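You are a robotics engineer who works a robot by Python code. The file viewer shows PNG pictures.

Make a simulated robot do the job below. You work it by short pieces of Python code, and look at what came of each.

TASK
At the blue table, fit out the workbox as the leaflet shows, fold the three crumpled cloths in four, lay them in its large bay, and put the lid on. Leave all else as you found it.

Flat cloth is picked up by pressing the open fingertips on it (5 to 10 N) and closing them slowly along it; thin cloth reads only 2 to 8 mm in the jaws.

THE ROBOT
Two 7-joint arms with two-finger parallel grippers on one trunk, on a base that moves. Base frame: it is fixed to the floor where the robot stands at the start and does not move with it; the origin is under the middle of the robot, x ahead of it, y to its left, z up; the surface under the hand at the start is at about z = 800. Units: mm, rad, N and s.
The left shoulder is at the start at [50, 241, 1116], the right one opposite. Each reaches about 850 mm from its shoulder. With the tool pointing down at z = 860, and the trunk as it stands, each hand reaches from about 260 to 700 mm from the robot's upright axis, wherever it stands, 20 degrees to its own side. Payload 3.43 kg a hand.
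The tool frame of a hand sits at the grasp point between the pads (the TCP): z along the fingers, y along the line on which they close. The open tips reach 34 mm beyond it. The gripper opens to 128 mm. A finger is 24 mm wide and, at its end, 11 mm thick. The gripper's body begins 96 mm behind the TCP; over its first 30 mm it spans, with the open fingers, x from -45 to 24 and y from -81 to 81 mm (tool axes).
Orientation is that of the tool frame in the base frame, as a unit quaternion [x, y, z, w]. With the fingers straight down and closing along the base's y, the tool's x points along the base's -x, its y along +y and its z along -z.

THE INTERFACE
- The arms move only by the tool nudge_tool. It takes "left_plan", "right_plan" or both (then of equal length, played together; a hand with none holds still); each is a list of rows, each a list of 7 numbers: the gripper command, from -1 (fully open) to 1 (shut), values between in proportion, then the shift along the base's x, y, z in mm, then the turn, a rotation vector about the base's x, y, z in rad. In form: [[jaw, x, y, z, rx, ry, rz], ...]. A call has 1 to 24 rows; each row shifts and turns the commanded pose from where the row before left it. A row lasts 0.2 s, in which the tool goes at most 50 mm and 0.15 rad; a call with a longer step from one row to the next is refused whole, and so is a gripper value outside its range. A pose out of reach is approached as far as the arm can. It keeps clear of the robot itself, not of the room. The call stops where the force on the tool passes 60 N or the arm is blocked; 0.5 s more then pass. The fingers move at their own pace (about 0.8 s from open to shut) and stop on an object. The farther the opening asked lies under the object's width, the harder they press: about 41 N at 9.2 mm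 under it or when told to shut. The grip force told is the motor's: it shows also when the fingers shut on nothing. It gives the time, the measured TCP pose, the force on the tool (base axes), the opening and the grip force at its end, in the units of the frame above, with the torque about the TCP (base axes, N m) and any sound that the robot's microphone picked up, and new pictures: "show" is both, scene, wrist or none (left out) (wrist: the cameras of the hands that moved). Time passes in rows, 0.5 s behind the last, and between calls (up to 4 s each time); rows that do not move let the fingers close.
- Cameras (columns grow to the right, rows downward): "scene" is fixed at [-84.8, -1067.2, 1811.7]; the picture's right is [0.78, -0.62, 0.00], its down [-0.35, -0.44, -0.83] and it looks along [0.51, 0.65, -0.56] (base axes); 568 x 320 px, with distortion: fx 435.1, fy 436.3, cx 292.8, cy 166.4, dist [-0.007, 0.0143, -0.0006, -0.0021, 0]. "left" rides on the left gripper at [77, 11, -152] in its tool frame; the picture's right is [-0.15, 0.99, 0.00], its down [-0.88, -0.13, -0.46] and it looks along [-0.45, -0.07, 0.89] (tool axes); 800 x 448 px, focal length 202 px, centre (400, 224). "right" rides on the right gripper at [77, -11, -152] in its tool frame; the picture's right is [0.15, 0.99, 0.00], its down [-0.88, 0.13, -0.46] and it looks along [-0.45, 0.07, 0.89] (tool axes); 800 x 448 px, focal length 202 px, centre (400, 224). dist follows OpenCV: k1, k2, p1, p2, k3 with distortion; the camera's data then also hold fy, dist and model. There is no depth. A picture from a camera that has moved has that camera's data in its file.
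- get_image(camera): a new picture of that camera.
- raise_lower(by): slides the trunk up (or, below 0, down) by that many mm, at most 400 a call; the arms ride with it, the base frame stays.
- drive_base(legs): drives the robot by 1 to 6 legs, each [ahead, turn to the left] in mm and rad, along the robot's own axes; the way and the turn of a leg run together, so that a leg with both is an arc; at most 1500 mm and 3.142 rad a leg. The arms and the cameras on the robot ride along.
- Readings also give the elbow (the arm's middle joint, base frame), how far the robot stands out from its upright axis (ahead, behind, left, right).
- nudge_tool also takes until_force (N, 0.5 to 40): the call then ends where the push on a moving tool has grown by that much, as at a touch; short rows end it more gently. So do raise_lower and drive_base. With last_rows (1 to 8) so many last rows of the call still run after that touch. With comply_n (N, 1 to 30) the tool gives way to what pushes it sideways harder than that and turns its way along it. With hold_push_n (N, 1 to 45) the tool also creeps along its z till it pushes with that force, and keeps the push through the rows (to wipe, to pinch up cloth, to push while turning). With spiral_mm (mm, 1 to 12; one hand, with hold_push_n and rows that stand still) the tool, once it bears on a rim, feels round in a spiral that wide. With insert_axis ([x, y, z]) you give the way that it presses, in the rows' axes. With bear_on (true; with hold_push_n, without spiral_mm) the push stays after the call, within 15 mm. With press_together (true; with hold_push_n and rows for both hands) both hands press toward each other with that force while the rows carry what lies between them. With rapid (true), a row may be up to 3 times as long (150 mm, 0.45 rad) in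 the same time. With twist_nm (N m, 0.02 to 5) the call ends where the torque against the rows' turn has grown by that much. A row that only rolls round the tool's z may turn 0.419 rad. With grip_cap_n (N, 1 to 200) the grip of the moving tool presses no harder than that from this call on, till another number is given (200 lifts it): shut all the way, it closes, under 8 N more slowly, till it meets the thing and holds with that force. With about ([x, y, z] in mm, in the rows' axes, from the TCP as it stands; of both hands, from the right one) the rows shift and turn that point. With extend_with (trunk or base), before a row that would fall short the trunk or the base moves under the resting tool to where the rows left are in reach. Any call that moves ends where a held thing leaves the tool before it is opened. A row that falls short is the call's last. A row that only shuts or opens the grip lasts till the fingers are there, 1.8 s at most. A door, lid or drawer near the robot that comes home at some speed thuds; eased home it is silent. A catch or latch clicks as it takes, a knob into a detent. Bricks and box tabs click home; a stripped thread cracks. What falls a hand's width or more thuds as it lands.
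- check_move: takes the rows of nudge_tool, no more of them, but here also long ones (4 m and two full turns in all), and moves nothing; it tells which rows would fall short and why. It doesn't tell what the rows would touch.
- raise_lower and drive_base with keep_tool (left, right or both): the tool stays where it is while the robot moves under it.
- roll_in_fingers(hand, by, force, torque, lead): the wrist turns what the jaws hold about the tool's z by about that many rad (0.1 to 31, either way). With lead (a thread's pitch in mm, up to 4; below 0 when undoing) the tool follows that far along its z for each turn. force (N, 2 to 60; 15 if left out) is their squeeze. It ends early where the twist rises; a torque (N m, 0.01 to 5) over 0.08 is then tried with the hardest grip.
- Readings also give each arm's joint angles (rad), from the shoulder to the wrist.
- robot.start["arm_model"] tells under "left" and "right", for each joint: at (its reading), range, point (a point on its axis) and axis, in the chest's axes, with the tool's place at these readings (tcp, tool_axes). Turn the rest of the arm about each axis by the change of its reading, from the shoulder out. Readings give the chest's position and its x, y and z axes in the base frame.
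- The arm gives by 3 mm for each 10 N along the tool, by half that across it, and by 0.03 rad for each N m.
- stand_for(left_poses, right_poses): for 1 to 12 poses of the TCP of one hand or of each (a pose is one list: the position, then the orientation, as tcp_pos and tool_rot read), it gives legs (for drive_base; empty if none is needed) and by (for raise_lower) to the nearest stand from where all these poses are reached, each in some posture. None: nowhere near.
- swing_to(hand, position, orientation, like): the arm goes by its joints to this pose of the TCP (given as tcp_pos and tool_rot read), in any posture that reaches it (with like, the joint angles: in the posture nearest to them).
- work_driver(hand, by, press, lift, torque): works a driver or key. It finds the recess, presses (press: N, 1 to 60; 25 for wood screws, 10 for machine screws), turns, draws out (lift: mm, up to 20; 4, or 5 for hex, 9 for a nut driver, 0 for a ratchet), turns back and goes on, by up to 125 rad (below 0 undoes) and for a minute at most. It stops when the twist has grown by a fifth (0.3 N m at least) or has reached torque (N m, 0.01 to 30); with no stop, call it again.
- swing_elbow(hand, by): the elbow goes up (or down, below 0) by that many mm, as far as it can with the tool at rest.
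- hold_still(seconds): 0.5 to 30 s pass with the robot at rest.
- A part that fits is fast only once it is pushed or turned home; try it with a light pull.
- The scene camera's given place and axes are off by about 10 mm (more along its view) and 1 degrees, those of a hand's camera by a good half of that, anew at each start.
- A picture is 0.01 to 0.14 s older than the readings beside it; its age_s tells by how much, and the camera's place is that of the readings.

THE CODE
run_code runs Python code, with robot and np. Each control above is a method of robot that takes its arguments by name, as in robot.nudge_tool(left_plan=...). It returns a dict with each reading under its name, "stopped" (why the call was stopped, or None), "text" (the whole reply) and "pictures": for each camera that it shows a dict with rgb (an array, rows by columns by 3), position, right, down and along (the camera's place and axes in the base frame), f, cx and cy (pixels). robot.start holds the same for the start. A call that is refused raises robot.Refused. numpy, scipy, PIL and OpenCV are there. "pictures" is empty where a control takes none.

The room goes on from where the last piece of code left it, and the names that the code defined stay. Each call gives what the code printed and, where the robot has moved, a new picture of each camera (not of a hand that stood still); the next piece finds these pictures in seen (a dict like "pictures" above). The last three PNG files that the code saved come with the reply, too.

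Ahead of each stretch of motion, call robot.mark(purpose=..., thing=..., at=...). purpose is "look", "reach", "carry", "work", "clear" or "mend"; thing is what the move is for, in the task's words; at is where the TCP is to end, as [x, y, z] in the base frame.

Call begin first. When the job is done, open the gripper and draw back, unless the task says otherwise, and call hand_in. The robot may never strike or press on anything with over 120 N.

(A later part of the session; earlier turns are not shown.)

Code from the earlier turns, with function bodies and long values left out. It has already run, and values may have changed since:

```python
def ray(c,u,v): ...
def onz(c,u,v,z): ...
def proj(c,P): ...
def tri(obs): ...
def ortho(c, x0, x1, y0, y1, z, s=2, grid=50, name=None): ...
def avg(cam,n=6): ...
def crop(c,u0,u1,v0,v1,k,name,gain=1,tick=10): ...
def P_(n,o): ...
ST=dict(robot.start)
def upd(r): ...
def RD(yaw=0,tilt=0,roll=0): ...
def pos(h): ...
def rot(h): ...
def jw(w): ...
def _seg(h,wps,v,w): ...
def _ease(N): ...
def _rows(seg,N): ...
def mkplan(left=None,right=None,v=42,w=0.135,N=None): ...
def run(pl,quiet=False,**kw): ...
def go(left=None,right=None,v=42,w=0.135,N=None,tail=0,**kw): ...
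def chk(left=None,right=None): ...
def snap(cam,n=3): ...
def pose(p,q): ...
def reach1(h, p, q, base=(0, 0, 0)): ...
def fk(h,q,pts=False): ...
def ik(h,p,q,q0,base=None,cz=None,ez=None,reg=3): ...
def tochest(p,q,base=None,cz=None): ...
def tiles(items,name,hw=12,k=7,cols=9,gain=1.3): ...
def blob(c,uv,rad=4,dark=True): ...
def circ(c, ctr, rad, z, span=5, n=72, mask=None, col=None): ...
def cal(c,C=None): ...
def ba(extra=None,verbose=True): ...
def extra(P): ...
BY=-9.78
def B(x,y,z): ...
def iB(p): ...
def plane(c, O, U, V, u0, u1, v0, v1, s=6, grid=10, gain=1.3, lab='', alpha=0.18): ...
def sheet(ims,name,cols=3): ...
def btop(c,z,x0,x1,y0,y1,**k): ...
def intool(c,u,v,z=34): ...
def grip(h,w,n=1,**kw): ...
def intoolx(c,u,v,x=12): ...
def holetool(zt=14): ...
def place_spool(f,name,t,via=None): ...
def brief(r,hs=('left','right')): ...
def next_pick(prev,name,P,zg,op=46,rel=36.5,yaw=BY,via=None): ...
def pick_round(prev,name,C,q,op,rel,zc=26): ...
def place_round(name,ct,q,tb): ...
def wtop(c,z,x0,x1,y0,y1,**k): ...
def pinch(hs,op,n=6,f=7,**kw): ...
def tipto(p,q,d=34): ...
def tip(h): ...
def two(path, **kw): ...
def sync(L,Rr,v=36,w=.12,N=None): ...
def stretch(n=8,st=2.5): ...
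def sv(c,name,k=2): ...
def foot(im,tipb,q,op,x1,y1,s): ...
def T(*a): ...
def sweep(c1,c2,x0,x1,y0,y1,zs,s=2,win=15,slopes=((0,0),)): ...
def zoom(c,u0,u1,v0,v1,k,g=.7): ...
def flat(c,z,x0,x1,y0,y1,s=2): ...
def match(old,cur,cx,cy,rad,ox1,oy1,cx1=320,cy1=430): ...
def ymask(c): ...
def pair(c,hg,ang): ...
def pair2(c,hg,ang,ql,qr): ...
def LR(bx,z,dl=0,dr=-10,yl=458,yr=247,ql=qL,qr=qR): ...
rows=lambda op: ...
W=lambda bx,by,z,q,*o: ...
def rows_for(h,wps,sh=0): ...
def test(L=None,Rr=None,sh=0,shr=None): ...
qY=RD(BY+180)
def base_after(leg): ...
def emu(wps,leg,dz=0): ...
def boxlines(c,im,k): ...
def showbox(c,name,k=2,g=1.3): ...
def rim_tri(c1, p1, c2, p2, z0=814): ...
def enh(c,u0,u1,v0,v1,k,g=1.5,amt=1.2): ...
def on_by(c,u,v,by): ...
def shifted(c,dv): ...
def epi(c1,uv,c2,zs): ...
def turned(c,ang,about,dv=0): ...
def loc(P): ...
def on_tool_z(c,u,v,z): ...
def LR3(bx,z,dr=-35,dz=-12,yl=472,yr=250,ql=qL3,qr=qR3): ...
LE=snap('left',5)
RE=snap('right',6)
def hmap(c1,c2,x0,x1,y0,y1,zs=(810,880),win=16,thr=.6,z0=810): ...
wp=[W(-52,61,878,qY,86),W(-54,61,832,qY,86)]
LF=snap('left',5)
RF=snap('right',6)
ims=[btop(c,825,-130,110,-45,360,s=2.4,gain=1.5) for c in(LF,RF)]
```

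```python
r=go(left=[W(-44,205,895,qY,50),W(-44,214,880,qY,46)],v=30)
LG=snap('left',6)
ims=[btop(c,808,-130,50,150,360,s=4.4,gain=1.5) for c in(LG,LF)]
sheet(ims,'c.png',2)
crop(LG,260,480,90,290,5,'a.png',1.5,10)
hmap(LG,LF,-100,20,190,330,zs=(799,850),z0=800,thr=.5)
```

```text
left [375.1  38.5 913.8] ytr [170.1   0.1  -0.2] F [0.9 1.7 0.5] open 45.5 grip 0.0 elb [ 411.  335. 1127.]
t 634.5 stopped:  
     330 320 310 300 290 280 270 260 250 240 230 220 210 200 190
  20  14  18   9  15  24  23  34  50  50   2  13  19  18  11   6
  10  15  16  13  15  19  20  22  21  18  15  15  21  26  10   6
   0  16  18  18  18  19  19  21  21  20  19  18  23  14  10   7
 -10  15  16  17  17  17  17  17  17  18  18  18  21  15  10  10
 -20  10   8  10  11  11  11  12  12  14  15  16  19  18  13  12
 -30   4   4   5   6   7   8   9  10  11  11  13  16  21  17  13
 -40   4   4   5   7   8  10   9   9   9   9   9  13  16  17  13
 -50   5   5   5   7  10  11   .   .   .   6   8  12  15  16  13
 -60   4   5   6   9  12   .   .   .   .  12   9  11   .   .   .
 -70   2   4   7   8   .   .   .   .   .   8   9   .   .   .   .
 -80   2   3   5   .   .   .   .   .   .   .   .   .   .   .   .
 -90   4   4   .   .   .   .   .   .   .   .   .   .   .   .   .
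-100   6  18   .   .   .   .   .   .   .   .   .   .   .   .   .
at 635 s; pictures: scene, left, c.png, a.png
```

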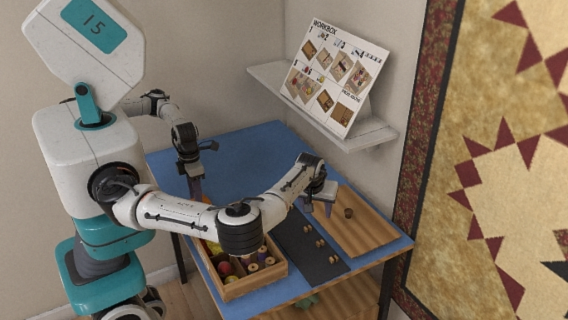

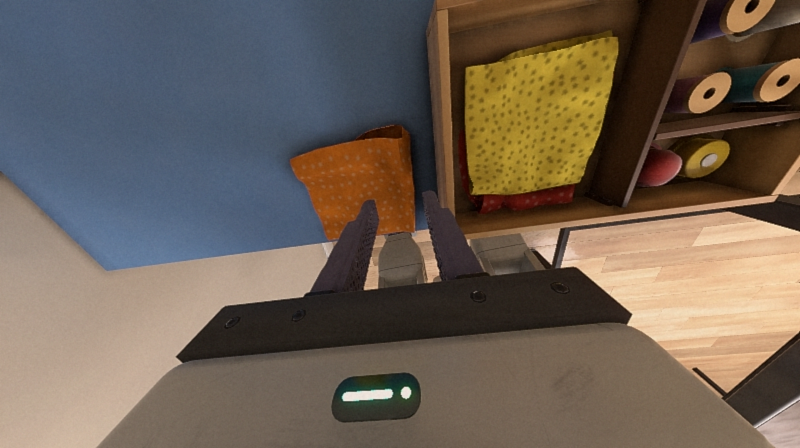

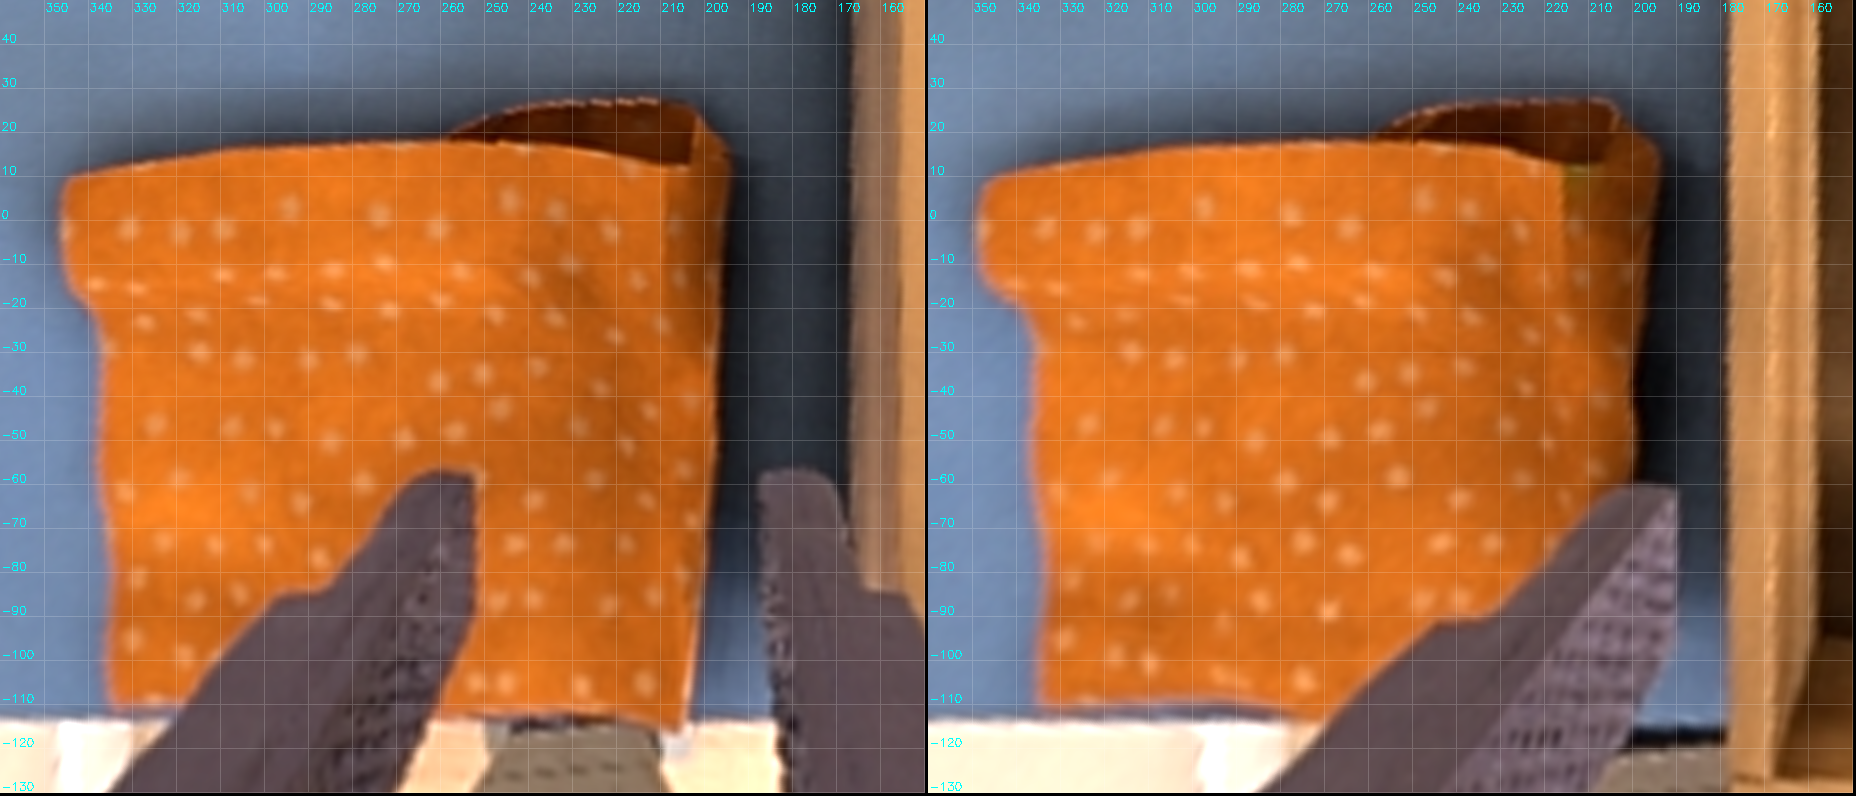

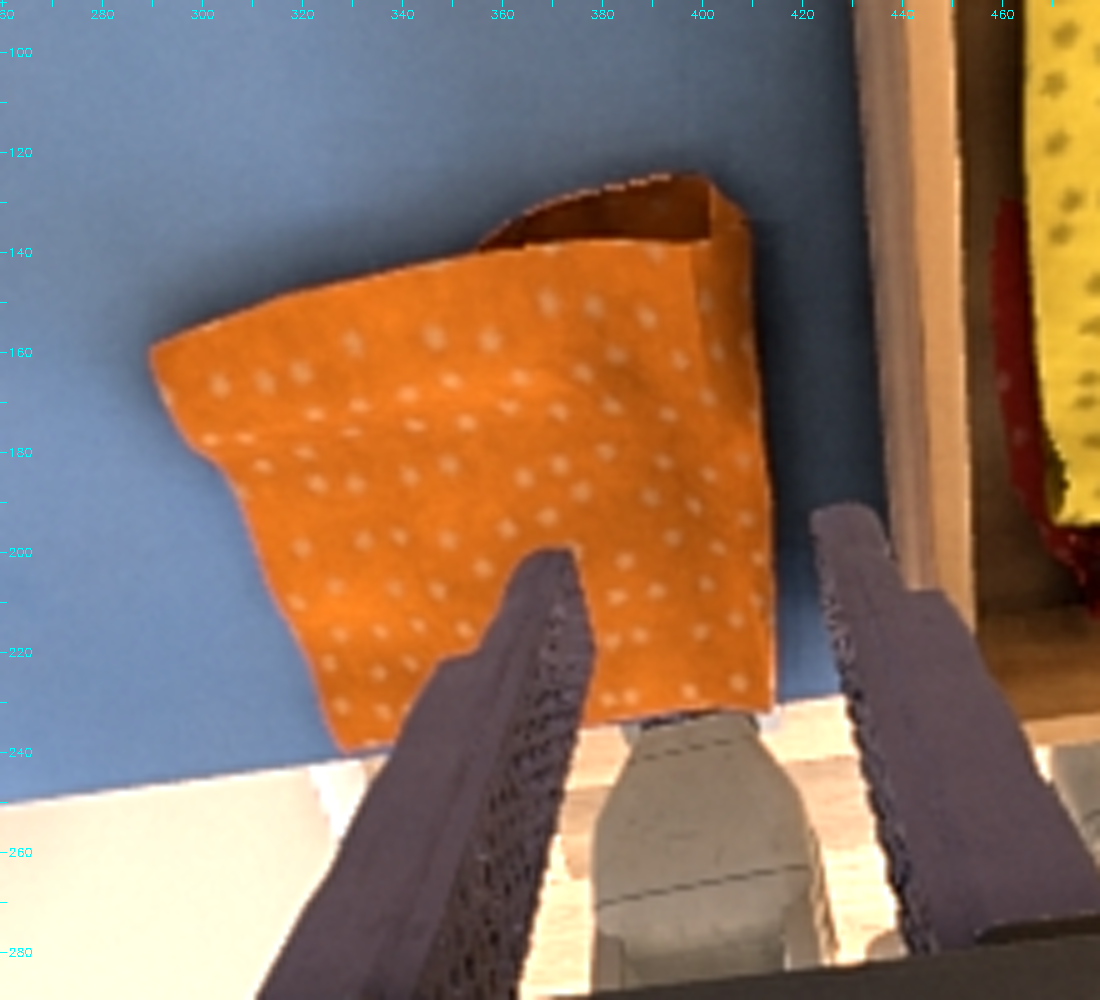

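```python
qO=RD(BY+183)
r=go(left=[W(-46,212,850,qO,43),W(-46,212,806,qO,43)],v=20,quiet=True)
r=pinch(['left'],43,n=7,f=8)
print(iB(tip('left')))
LH=snap('left',4)
ims=[btop(c,808,-130,50,150,360,s=4.4,gain=1.5) for c in(LG,LH)]
sheet(ims,'c.png',2)
crop(LH,260,480,90,290,5,'a.png',1.5,10)
```

```text
left [373.5  37.3 836.1] ytr [173.2   0.   -0.1] F [-0.4  4.   7.1] open 3.0 grip 32.8 elb [ 397.  336. 1087.]
t 638.3 stopped:  
[-45.2 212.4 802.1]
at 638 s; pictures: scene, left, c.png, a.png
```

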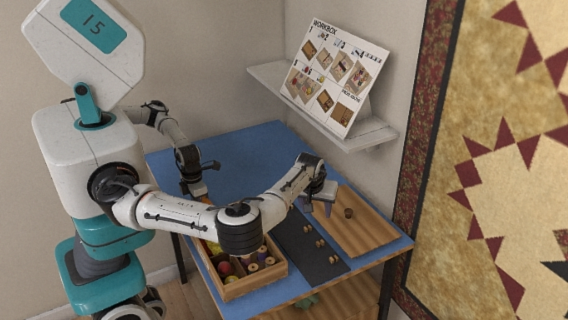

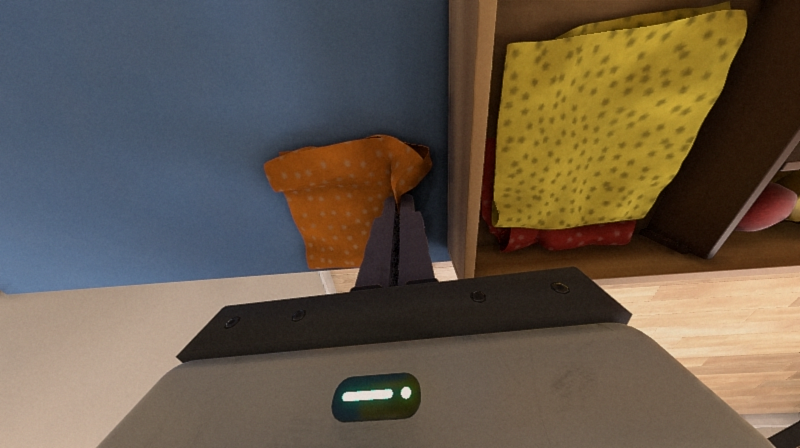

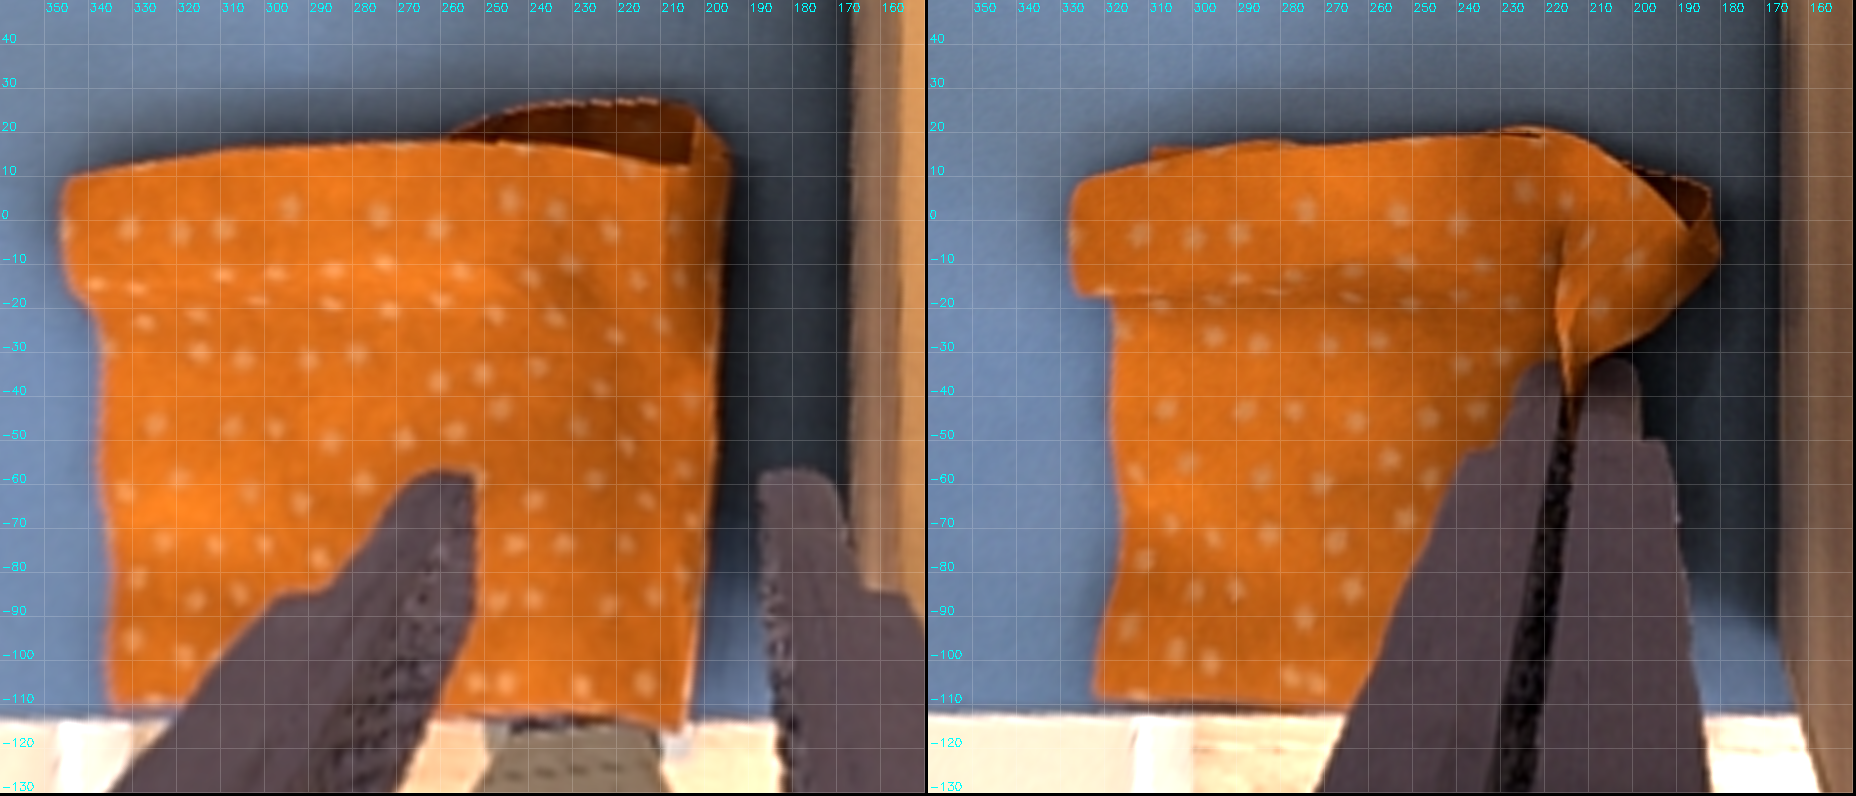

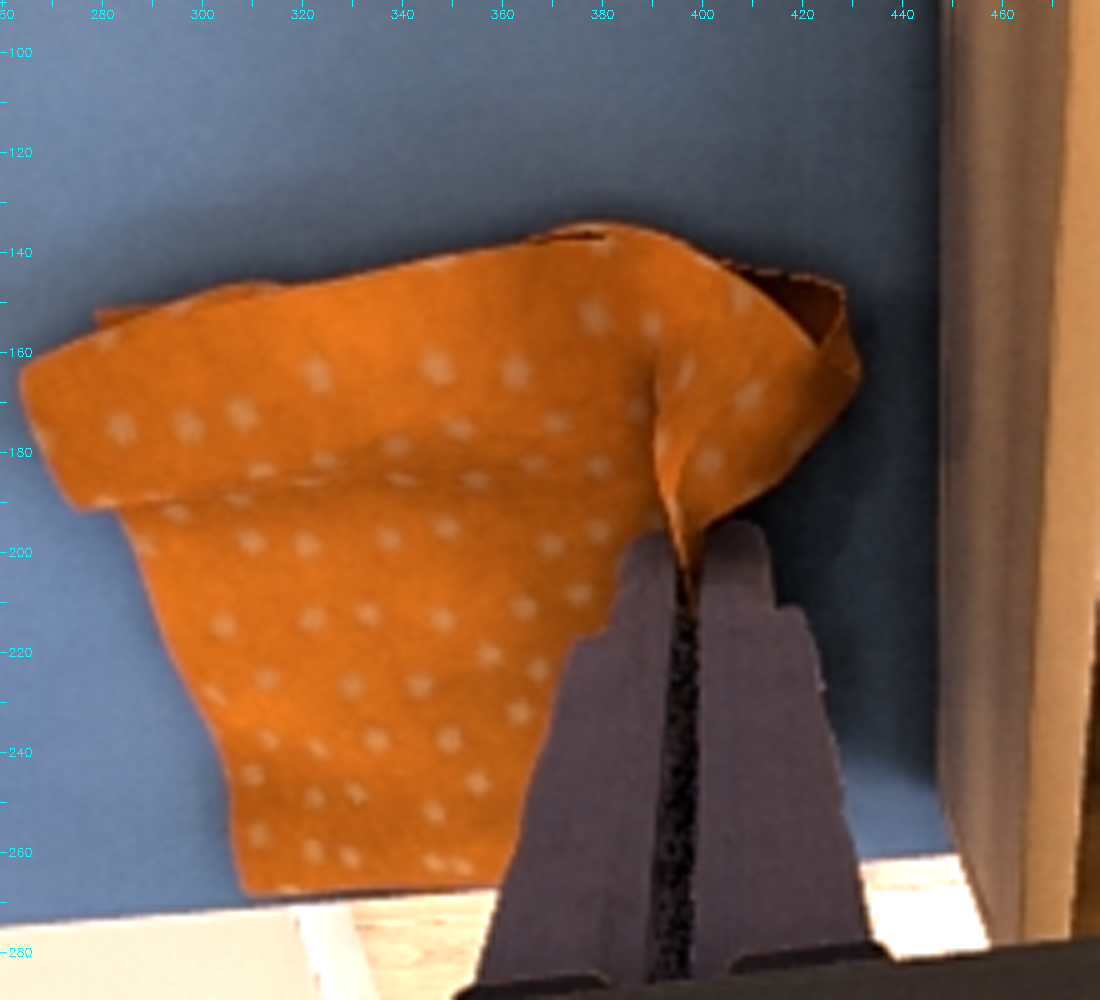

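```python
robot.mark(purpose='carry',thing='orange cloth, to the large bay',at=list(tipto(B(8,24,842),qY)))
up=[W(-45,217,840,qO),W(-36,232,895,qO),W(-8,230,932,qY),W(8,214,932,qY)]
comb=[W(8,186,913,qY),W(8,150,894,qY),W(8,112,881,qY),W(8,76,869,qY),W(8,47,856,qY),W(8,24,843,qY)]
print(test(up+comb))
r=go(left=up,v=20)
LI=snap('left',3);RI=snap('right',4)
a=enh(LI,320,500,100,290,4.5,1.4,.3);b=enh(RI,560,760,150,320,4.5,1.4,.5)
sheet([a,b],'a.png',2)
```

```text
every row is in reach
left [425.2  29.8 962.2] ytr [170.5  -0.1  -0.2] F [ 0.8  2.  -1.5] open 3.0 grip 32.0 elb [ 421.  326. 1154.]
t 640.9 stopped:
at 642 s; pictures: scene, left, a.png
```

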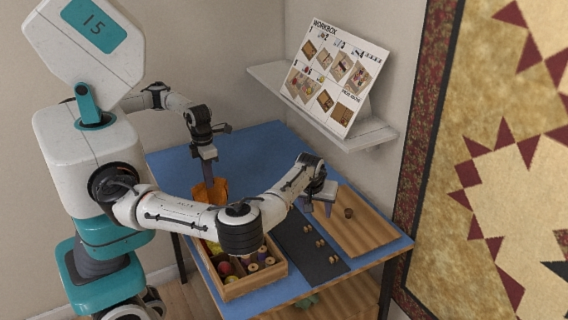

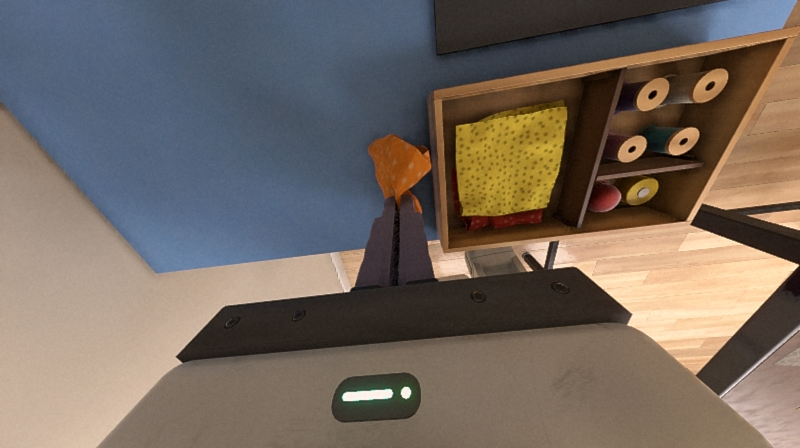

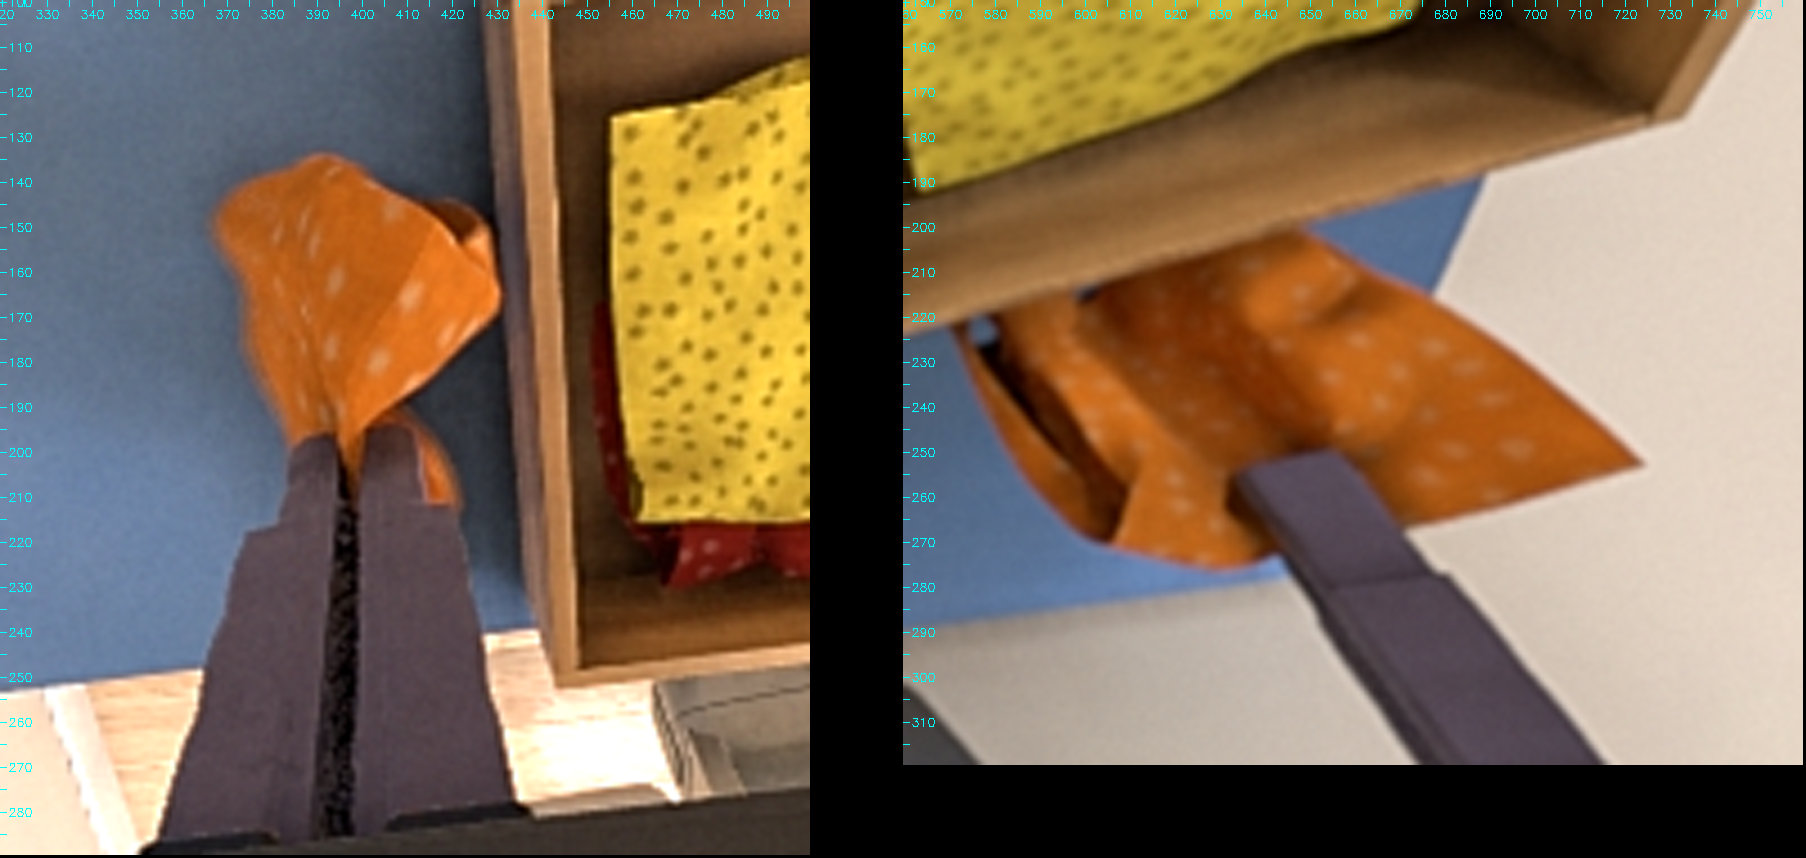

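```python
r=go(left=comb,v=18)
LJ=snap('left',5);RJ=snap('right',6)
ims=[btop(c,830,-110,110,-45,175,s=4,gain=1.6) for c in(LJ,RJ)]
sheet(ims,'c.png',2)
crop(RJ,520,780,20,230,5,'a.png',1.5,10)
```

```text
left [ 393.4 -157.1  876.5] ytr [170.   -0.    0.2] F [ 0.4  1.9 -0.4] open 3.0 grip 32.3 elb [ 407.  144. 1114.]
t 645.3 stopped:
at 645 s; pictures: scene, left, c.png, a.png
```

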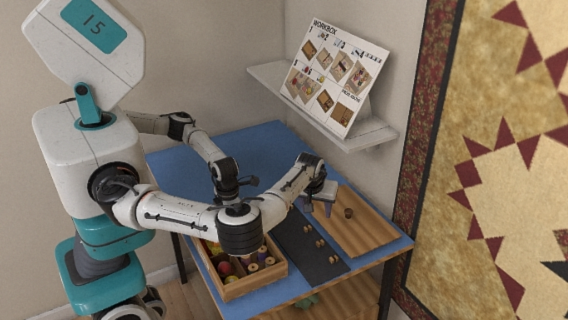

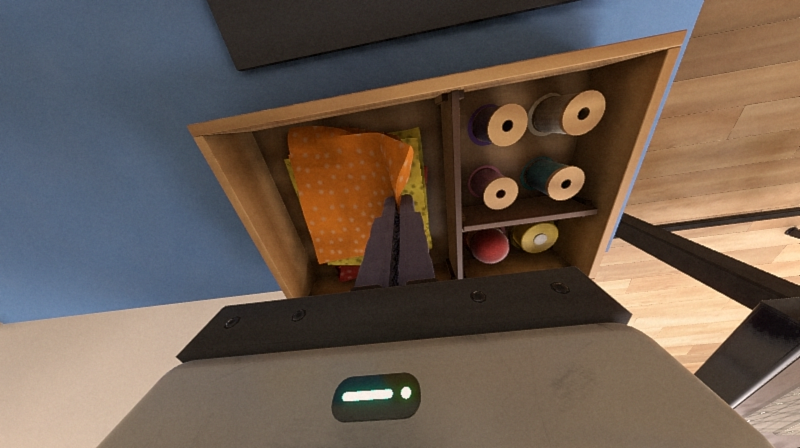

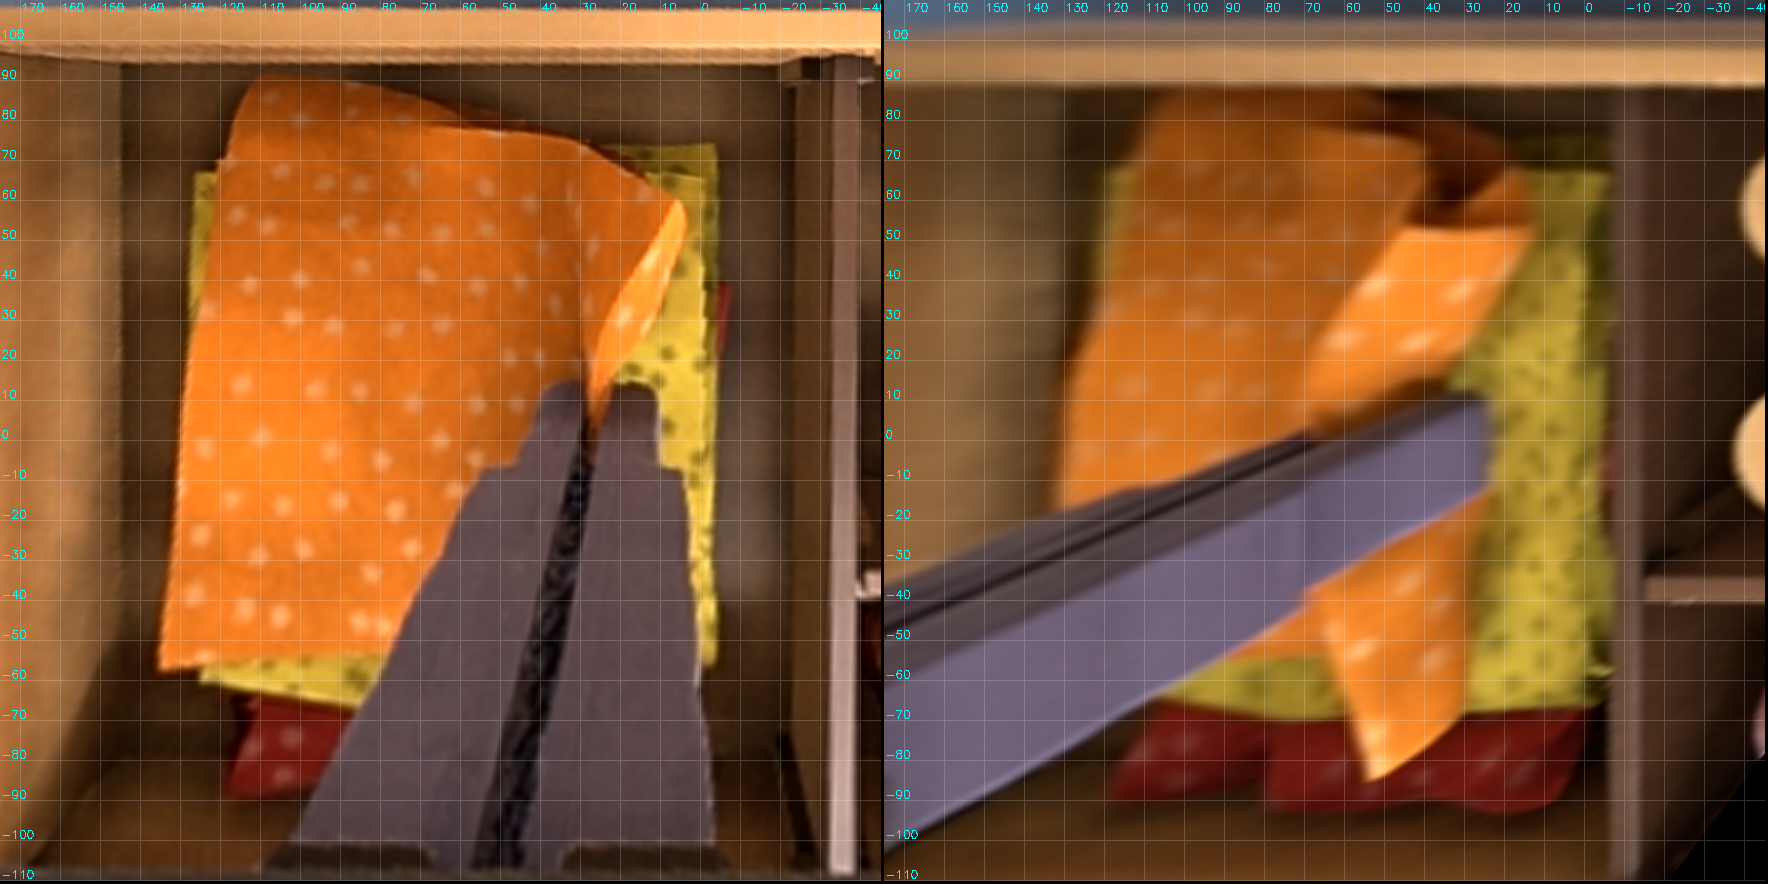

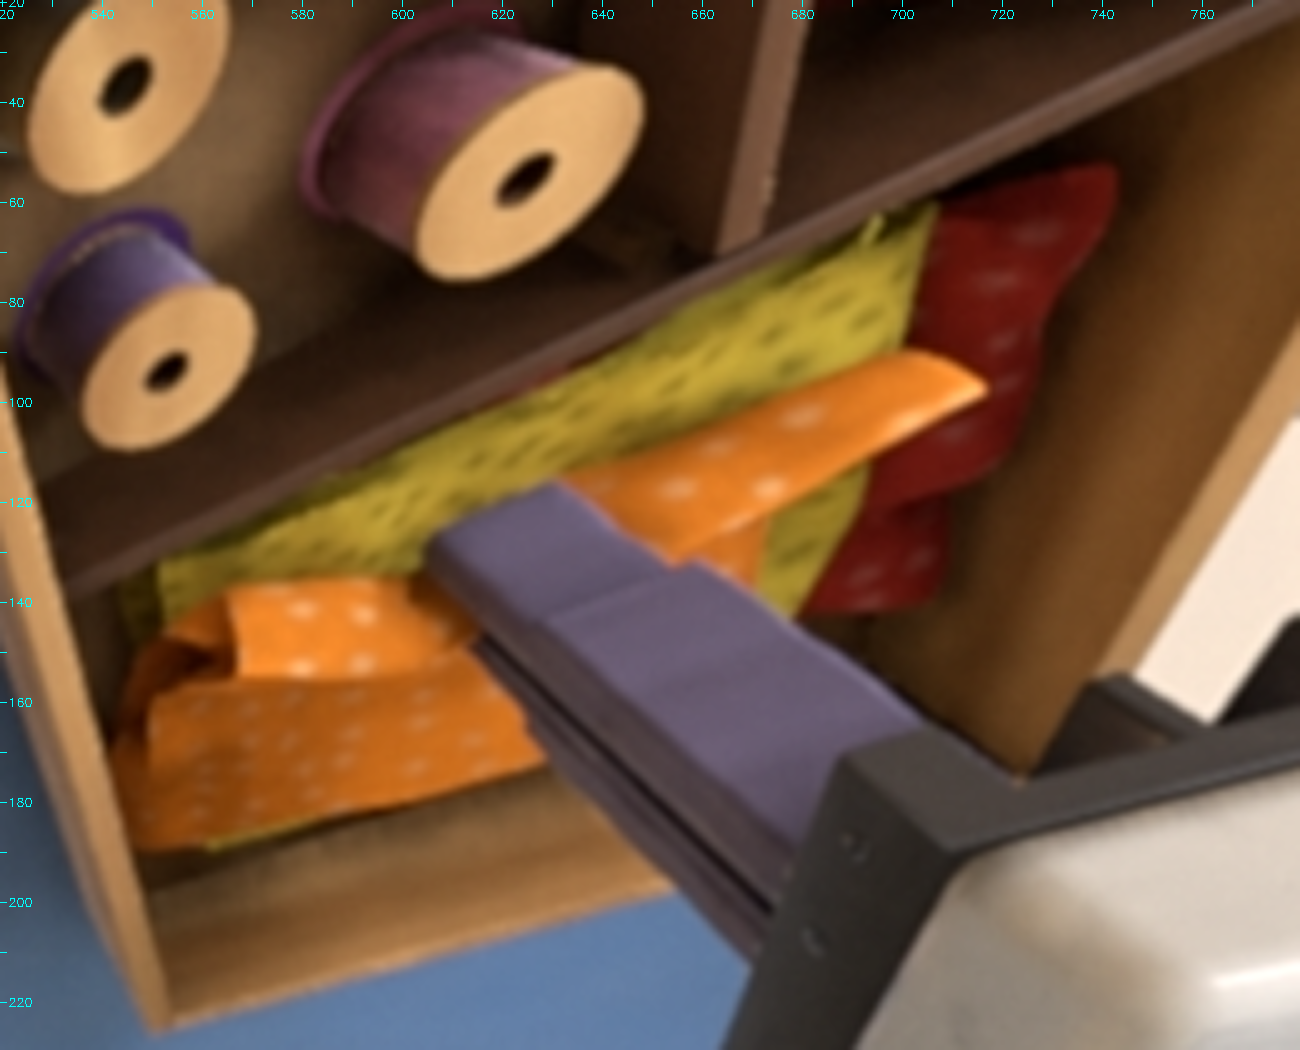

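```python
robot.mark(purpose='clear',thing='orange cloth',at=list(tipto(B(5,30,900),qY)))
wp=[W(8,14,885,qY,36),W(0,25,900,qY,50)]
print(test([W(8,14,844,qY,36)]+wp))
r=go(left=[W(8,14,844,qY,36)],N=3,quiet=True)
r=go(left=wp,v=26)
LK=snap('left',5);RK=snap('right',6)
ims=[btop(c,835,-110,110,-45,175,s=4,gain=1.6) for c in(LK,RK)]
sheet(ims,'c.png',2)
crop(RK,520,780,20,230,5,'a.png',1.5,10)
hmap(LK,RK,-60,90,-10,130,thr=.5,win=20)
```

```text
every row is in reach
left [ 386.3 -154.6  933.8] ytr [170.5  -0.3  -0. ] F [ 0.9  0.5 -2. ] open 49.8 grip 0.2 elb [ 415.  143. 1141.]
t 647.6 stopped:  
     130 120 110 100  90  80  70  60  50  40  30  20  10   0 -10
  90  45  44  43  45  47  43  41  41  42  42  44  45  47  50  51
  80  47  46   .   .   .  38  36  37  21  20  17  18   .   .  53
  70  11  11   8   .   .   .  24  18  18  17  21  22  22  25   .
  60  11  11  11  11  11  12  13  14  14  14  15  20  22  25  20
  50  10   7  13  13  13  12  12  12  13  14  17   .   .   .  18
  40  10   7   .  13  12  12  11  11  12  14   .   .   .  36  16
  30  10   7  13  13  12  11  11  11  11  14   .   .  40  36  14
  20  14  15  16  15  13  13  12  12  12  15   .   .  41  37  11
  10  17  17  17  17  16  15  14  13  13  15   .   .  43  39   8
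   0  19  16  19  19   .   .   .  14  15  17   .   .  43  39  10
 -10  20  17  20   .   .   .   .   .  15  17  21   .  42  38  10
 -20  22  22  17   .   .   .   .   .  16  18   .   .  41  37  34
 -30  25  25   .   .   .   .   .   .  16  18  22   .  36  36  33
 -40  28   0   2   .   .   .   .  18  18  21  23  27  35  35  32
 -50  29   0   0   0   .   .  17  17  19  21  23  26  29  33  31
 -60   .   1   0   .   .  21  25  20  22  20  23  24  24   .  11
at 648 s; pictures: scene, left, c.png, a.png
```

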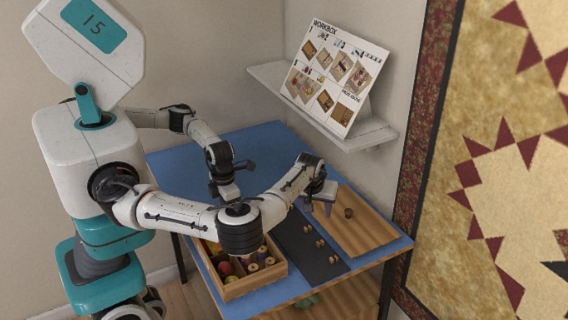

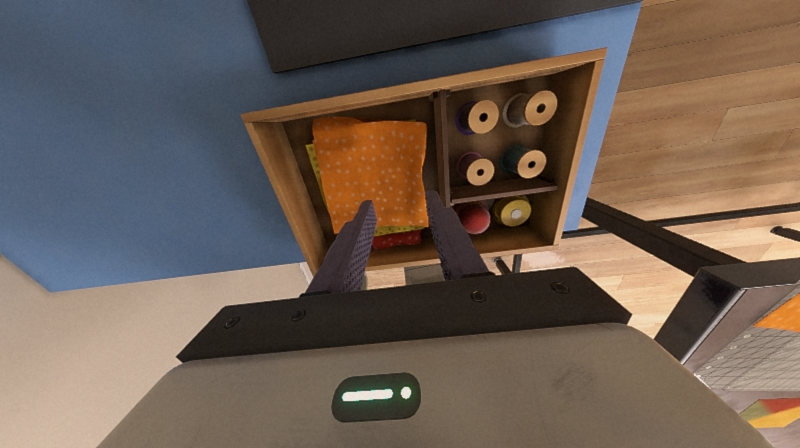

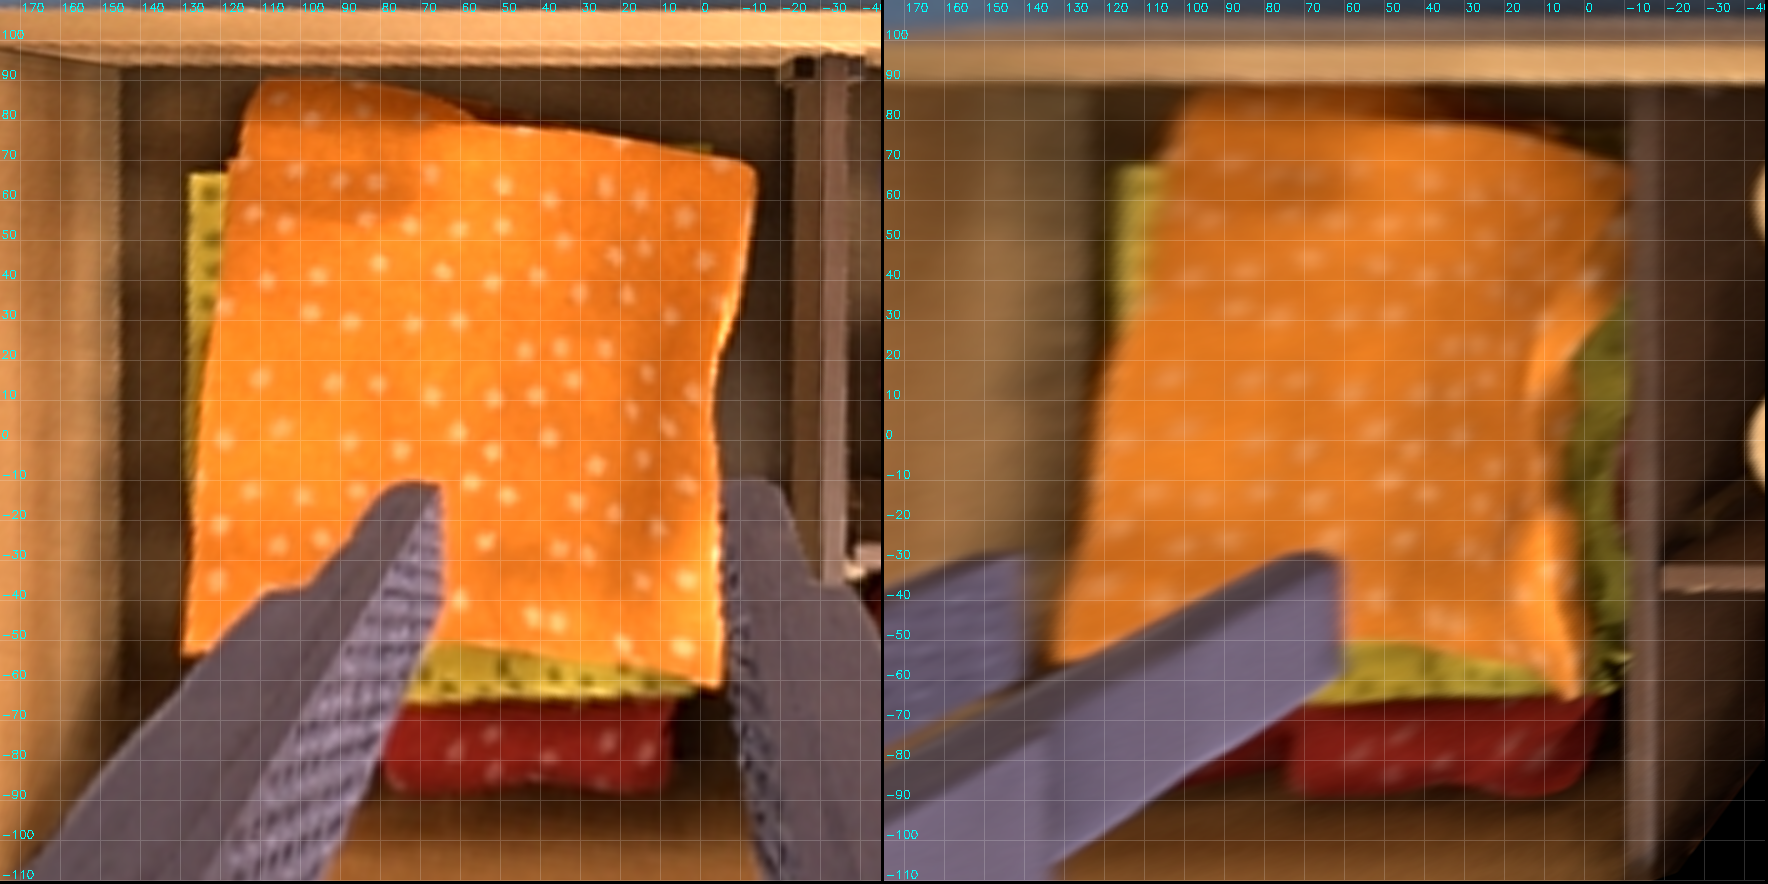

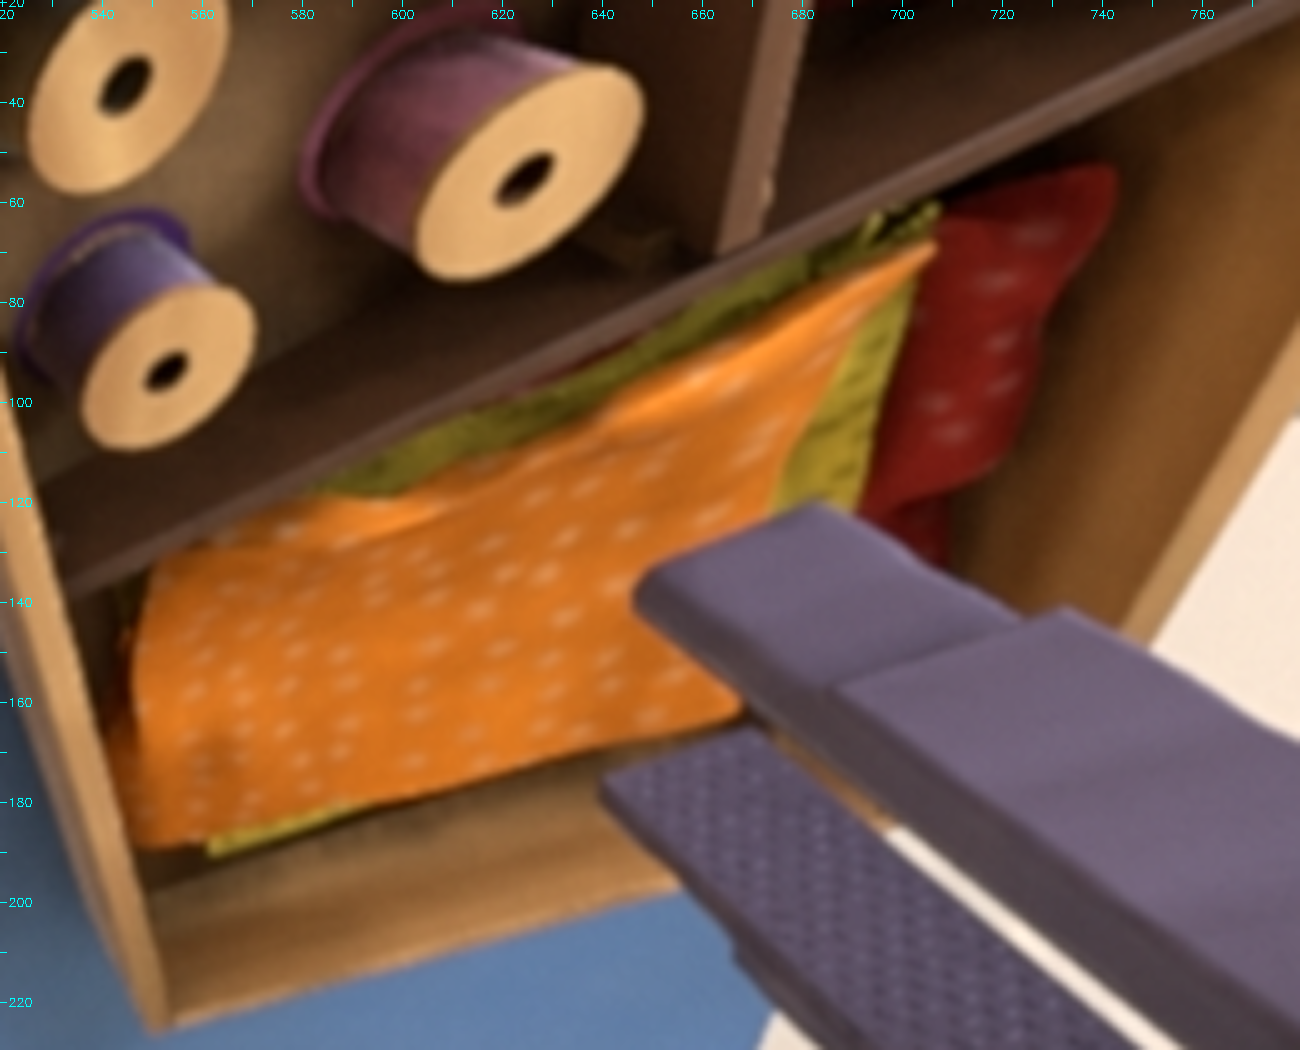

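```python
robot.mark(purpose='work',thing='orange cloth, pat its fold flat',at=list(tipto(B(3,10,820),qY)))
r=go(left=[W(3,10,880,qY,4),W(3,10,860,qY,2),W(3,10,834,qY,2)],v=14,quiet=True)
r=go(left=[W(3,10,817,qY,2)],N=4,until_force=6)
print(iB(tip('left')))
robot.mark(purpose='clear',thing='cloths in the large bay',at=list(tipto(B(40,400,960),RD(BY+265,40))))
r=go(left=[W(3,10,885,qY,6),W(0,75,925,qY,30)],v=30)
LL=snap('left',5);RL=snap('right',6)
ims=[btop(c,830,-110,110,-45,175,s=4,gain=1.6) for c in(LL,RL)]
sheet(ims,'c.png',2)
hmap(LL,RL,-60,80,-10,130,thr=.5,win=20)
for yaw,tl in((BY,25),(BY,28),(BY+15,26)):
    q=RD(yaw,tl)
    wp=[(B(300,-100,950),q),(B(385,-44,880),q),(B(409,-44,845),q),(B(400,-44,870),q)]
    print(round(yaw),tl,test(None,wp)[:200])
    for leg in((0,0),(-50,0),(-80,0)):
        print('    ',leg,test(None,emu([(B(200,-20,940),q),(B(0,0,930),q),(B(0,0,900),q)],leg))[:120])
```

```text
left [ 387.3 -169.8  851.4] ytr [170.5   0.4   0.2] F [0.2 0.8 0. ] open 0.0 grip 30.4 elb [ 399.  130. 1105.]
t 650.8 stopped:  
[  3.3  10.5 817.4]
left [ 394.  -106.2  959. ] ytr [170.   -0.5   0.2] F [ 0.8  0.5 -1.9] open 30.0 grip 0.1 elb [ 429.  190. 1152.]
t 652.6 stopped:  
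     130 120 110 100  90  80  70  60  50  40  30  20  10   0 -10
  80  64  56   .   .   .  33  29  25  22  20  16  16  17   .   .
  70  11  11   7   .   .  23  23  19  18  17  16  20  21  21   .
  60  10  10  10  11  11  12  13  14  14  14  14  18  20  22  26
  50  10   6  13  13  12  12  12  12  12  12  14  17  19  23  26
  40  10   6   .  13  12  11  11  10  10  11  12  13   .  22  25
  30  10   6   .  13  12  11  10   9   9  10  11  12   .  21  24
  20  10   .  15  15  13  12  11   9   9  10  10   .   .  21  24
  10  15  19  16  17  15  14  14  12  10  10  10   .   .  21  24
   0  18  19  16  19  18  16  15  12  10  10  10   .   .  20  24
 -10  19  18  16   .  19  18  16  13  11  11  11   .   .  20  16
 -20  22  19  16  46   .  19   .   .   .   .   .   .  17  20  16
 -30  24  20   .   .   .  20   .   .   .   .   .   .  17  20  16
 -40   .   .   .   .   .  20   .  16   .   .   .   .   .  20   .
 -50   .   .   .  21  17  18  18  14   .   .   .   .  23   .   .
 -60   .   .  16  19  19  20  26  28   .   .   .  18  22   .   .
-10 25 every row is in reach
     (0, 0) right hand would fall short: row 2, 3 (row 2: the arm would meet the other arm; short by 133.0 mm and 0.0 rad; another p
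     (-50, 0) right hand would fall short: row 2, 3 (row 2: the arm would meet the other arm; short by 91.0 mm and 0.0 rad; the last p
     (-80, 0) right hand would fall short: row 2, 3 (row 2: the arm would meet the other arm; short by 64.0 mm and 0.0 rad; the last p
-10 28 every row is in reach
     (0, 0) right hand would fall short: row 2, 3 (row 2: the arm would meet the other arm; short by 146.0 mm and 0.0 rad; another p
     (-50, 0) right hand would fall short: row 2, 3 (row 2: the arm would meet the other arm; short by 103.0 mm and 0.0 rad; the last 
     (-80, 0) right hand would fall short: row 2, 3 (row 2: the arm would meet the other arm; short by 75.0 mm and 0.0 rad; the last p
5 26 every row is in reach
     (0, 0) right hand would fall short: row 2, 3 (row 2: joint 4 at its end (1 is at the shoulder); short by 20.0 mm and 0.0 rad; t
     (-50, 0) right hand would fall short: row 2, 3 (row 2: the arm would meet the other arm; short by 64.0 mm and 0.0 rad; the last p
     (-80, 0) right hand would fall short: row 2, 3 (row 2: the arm would meet the other arm; short by 49.0 mm and 0.0 rad; the last p
at 653 s; pictures: scene, left, c.png
```

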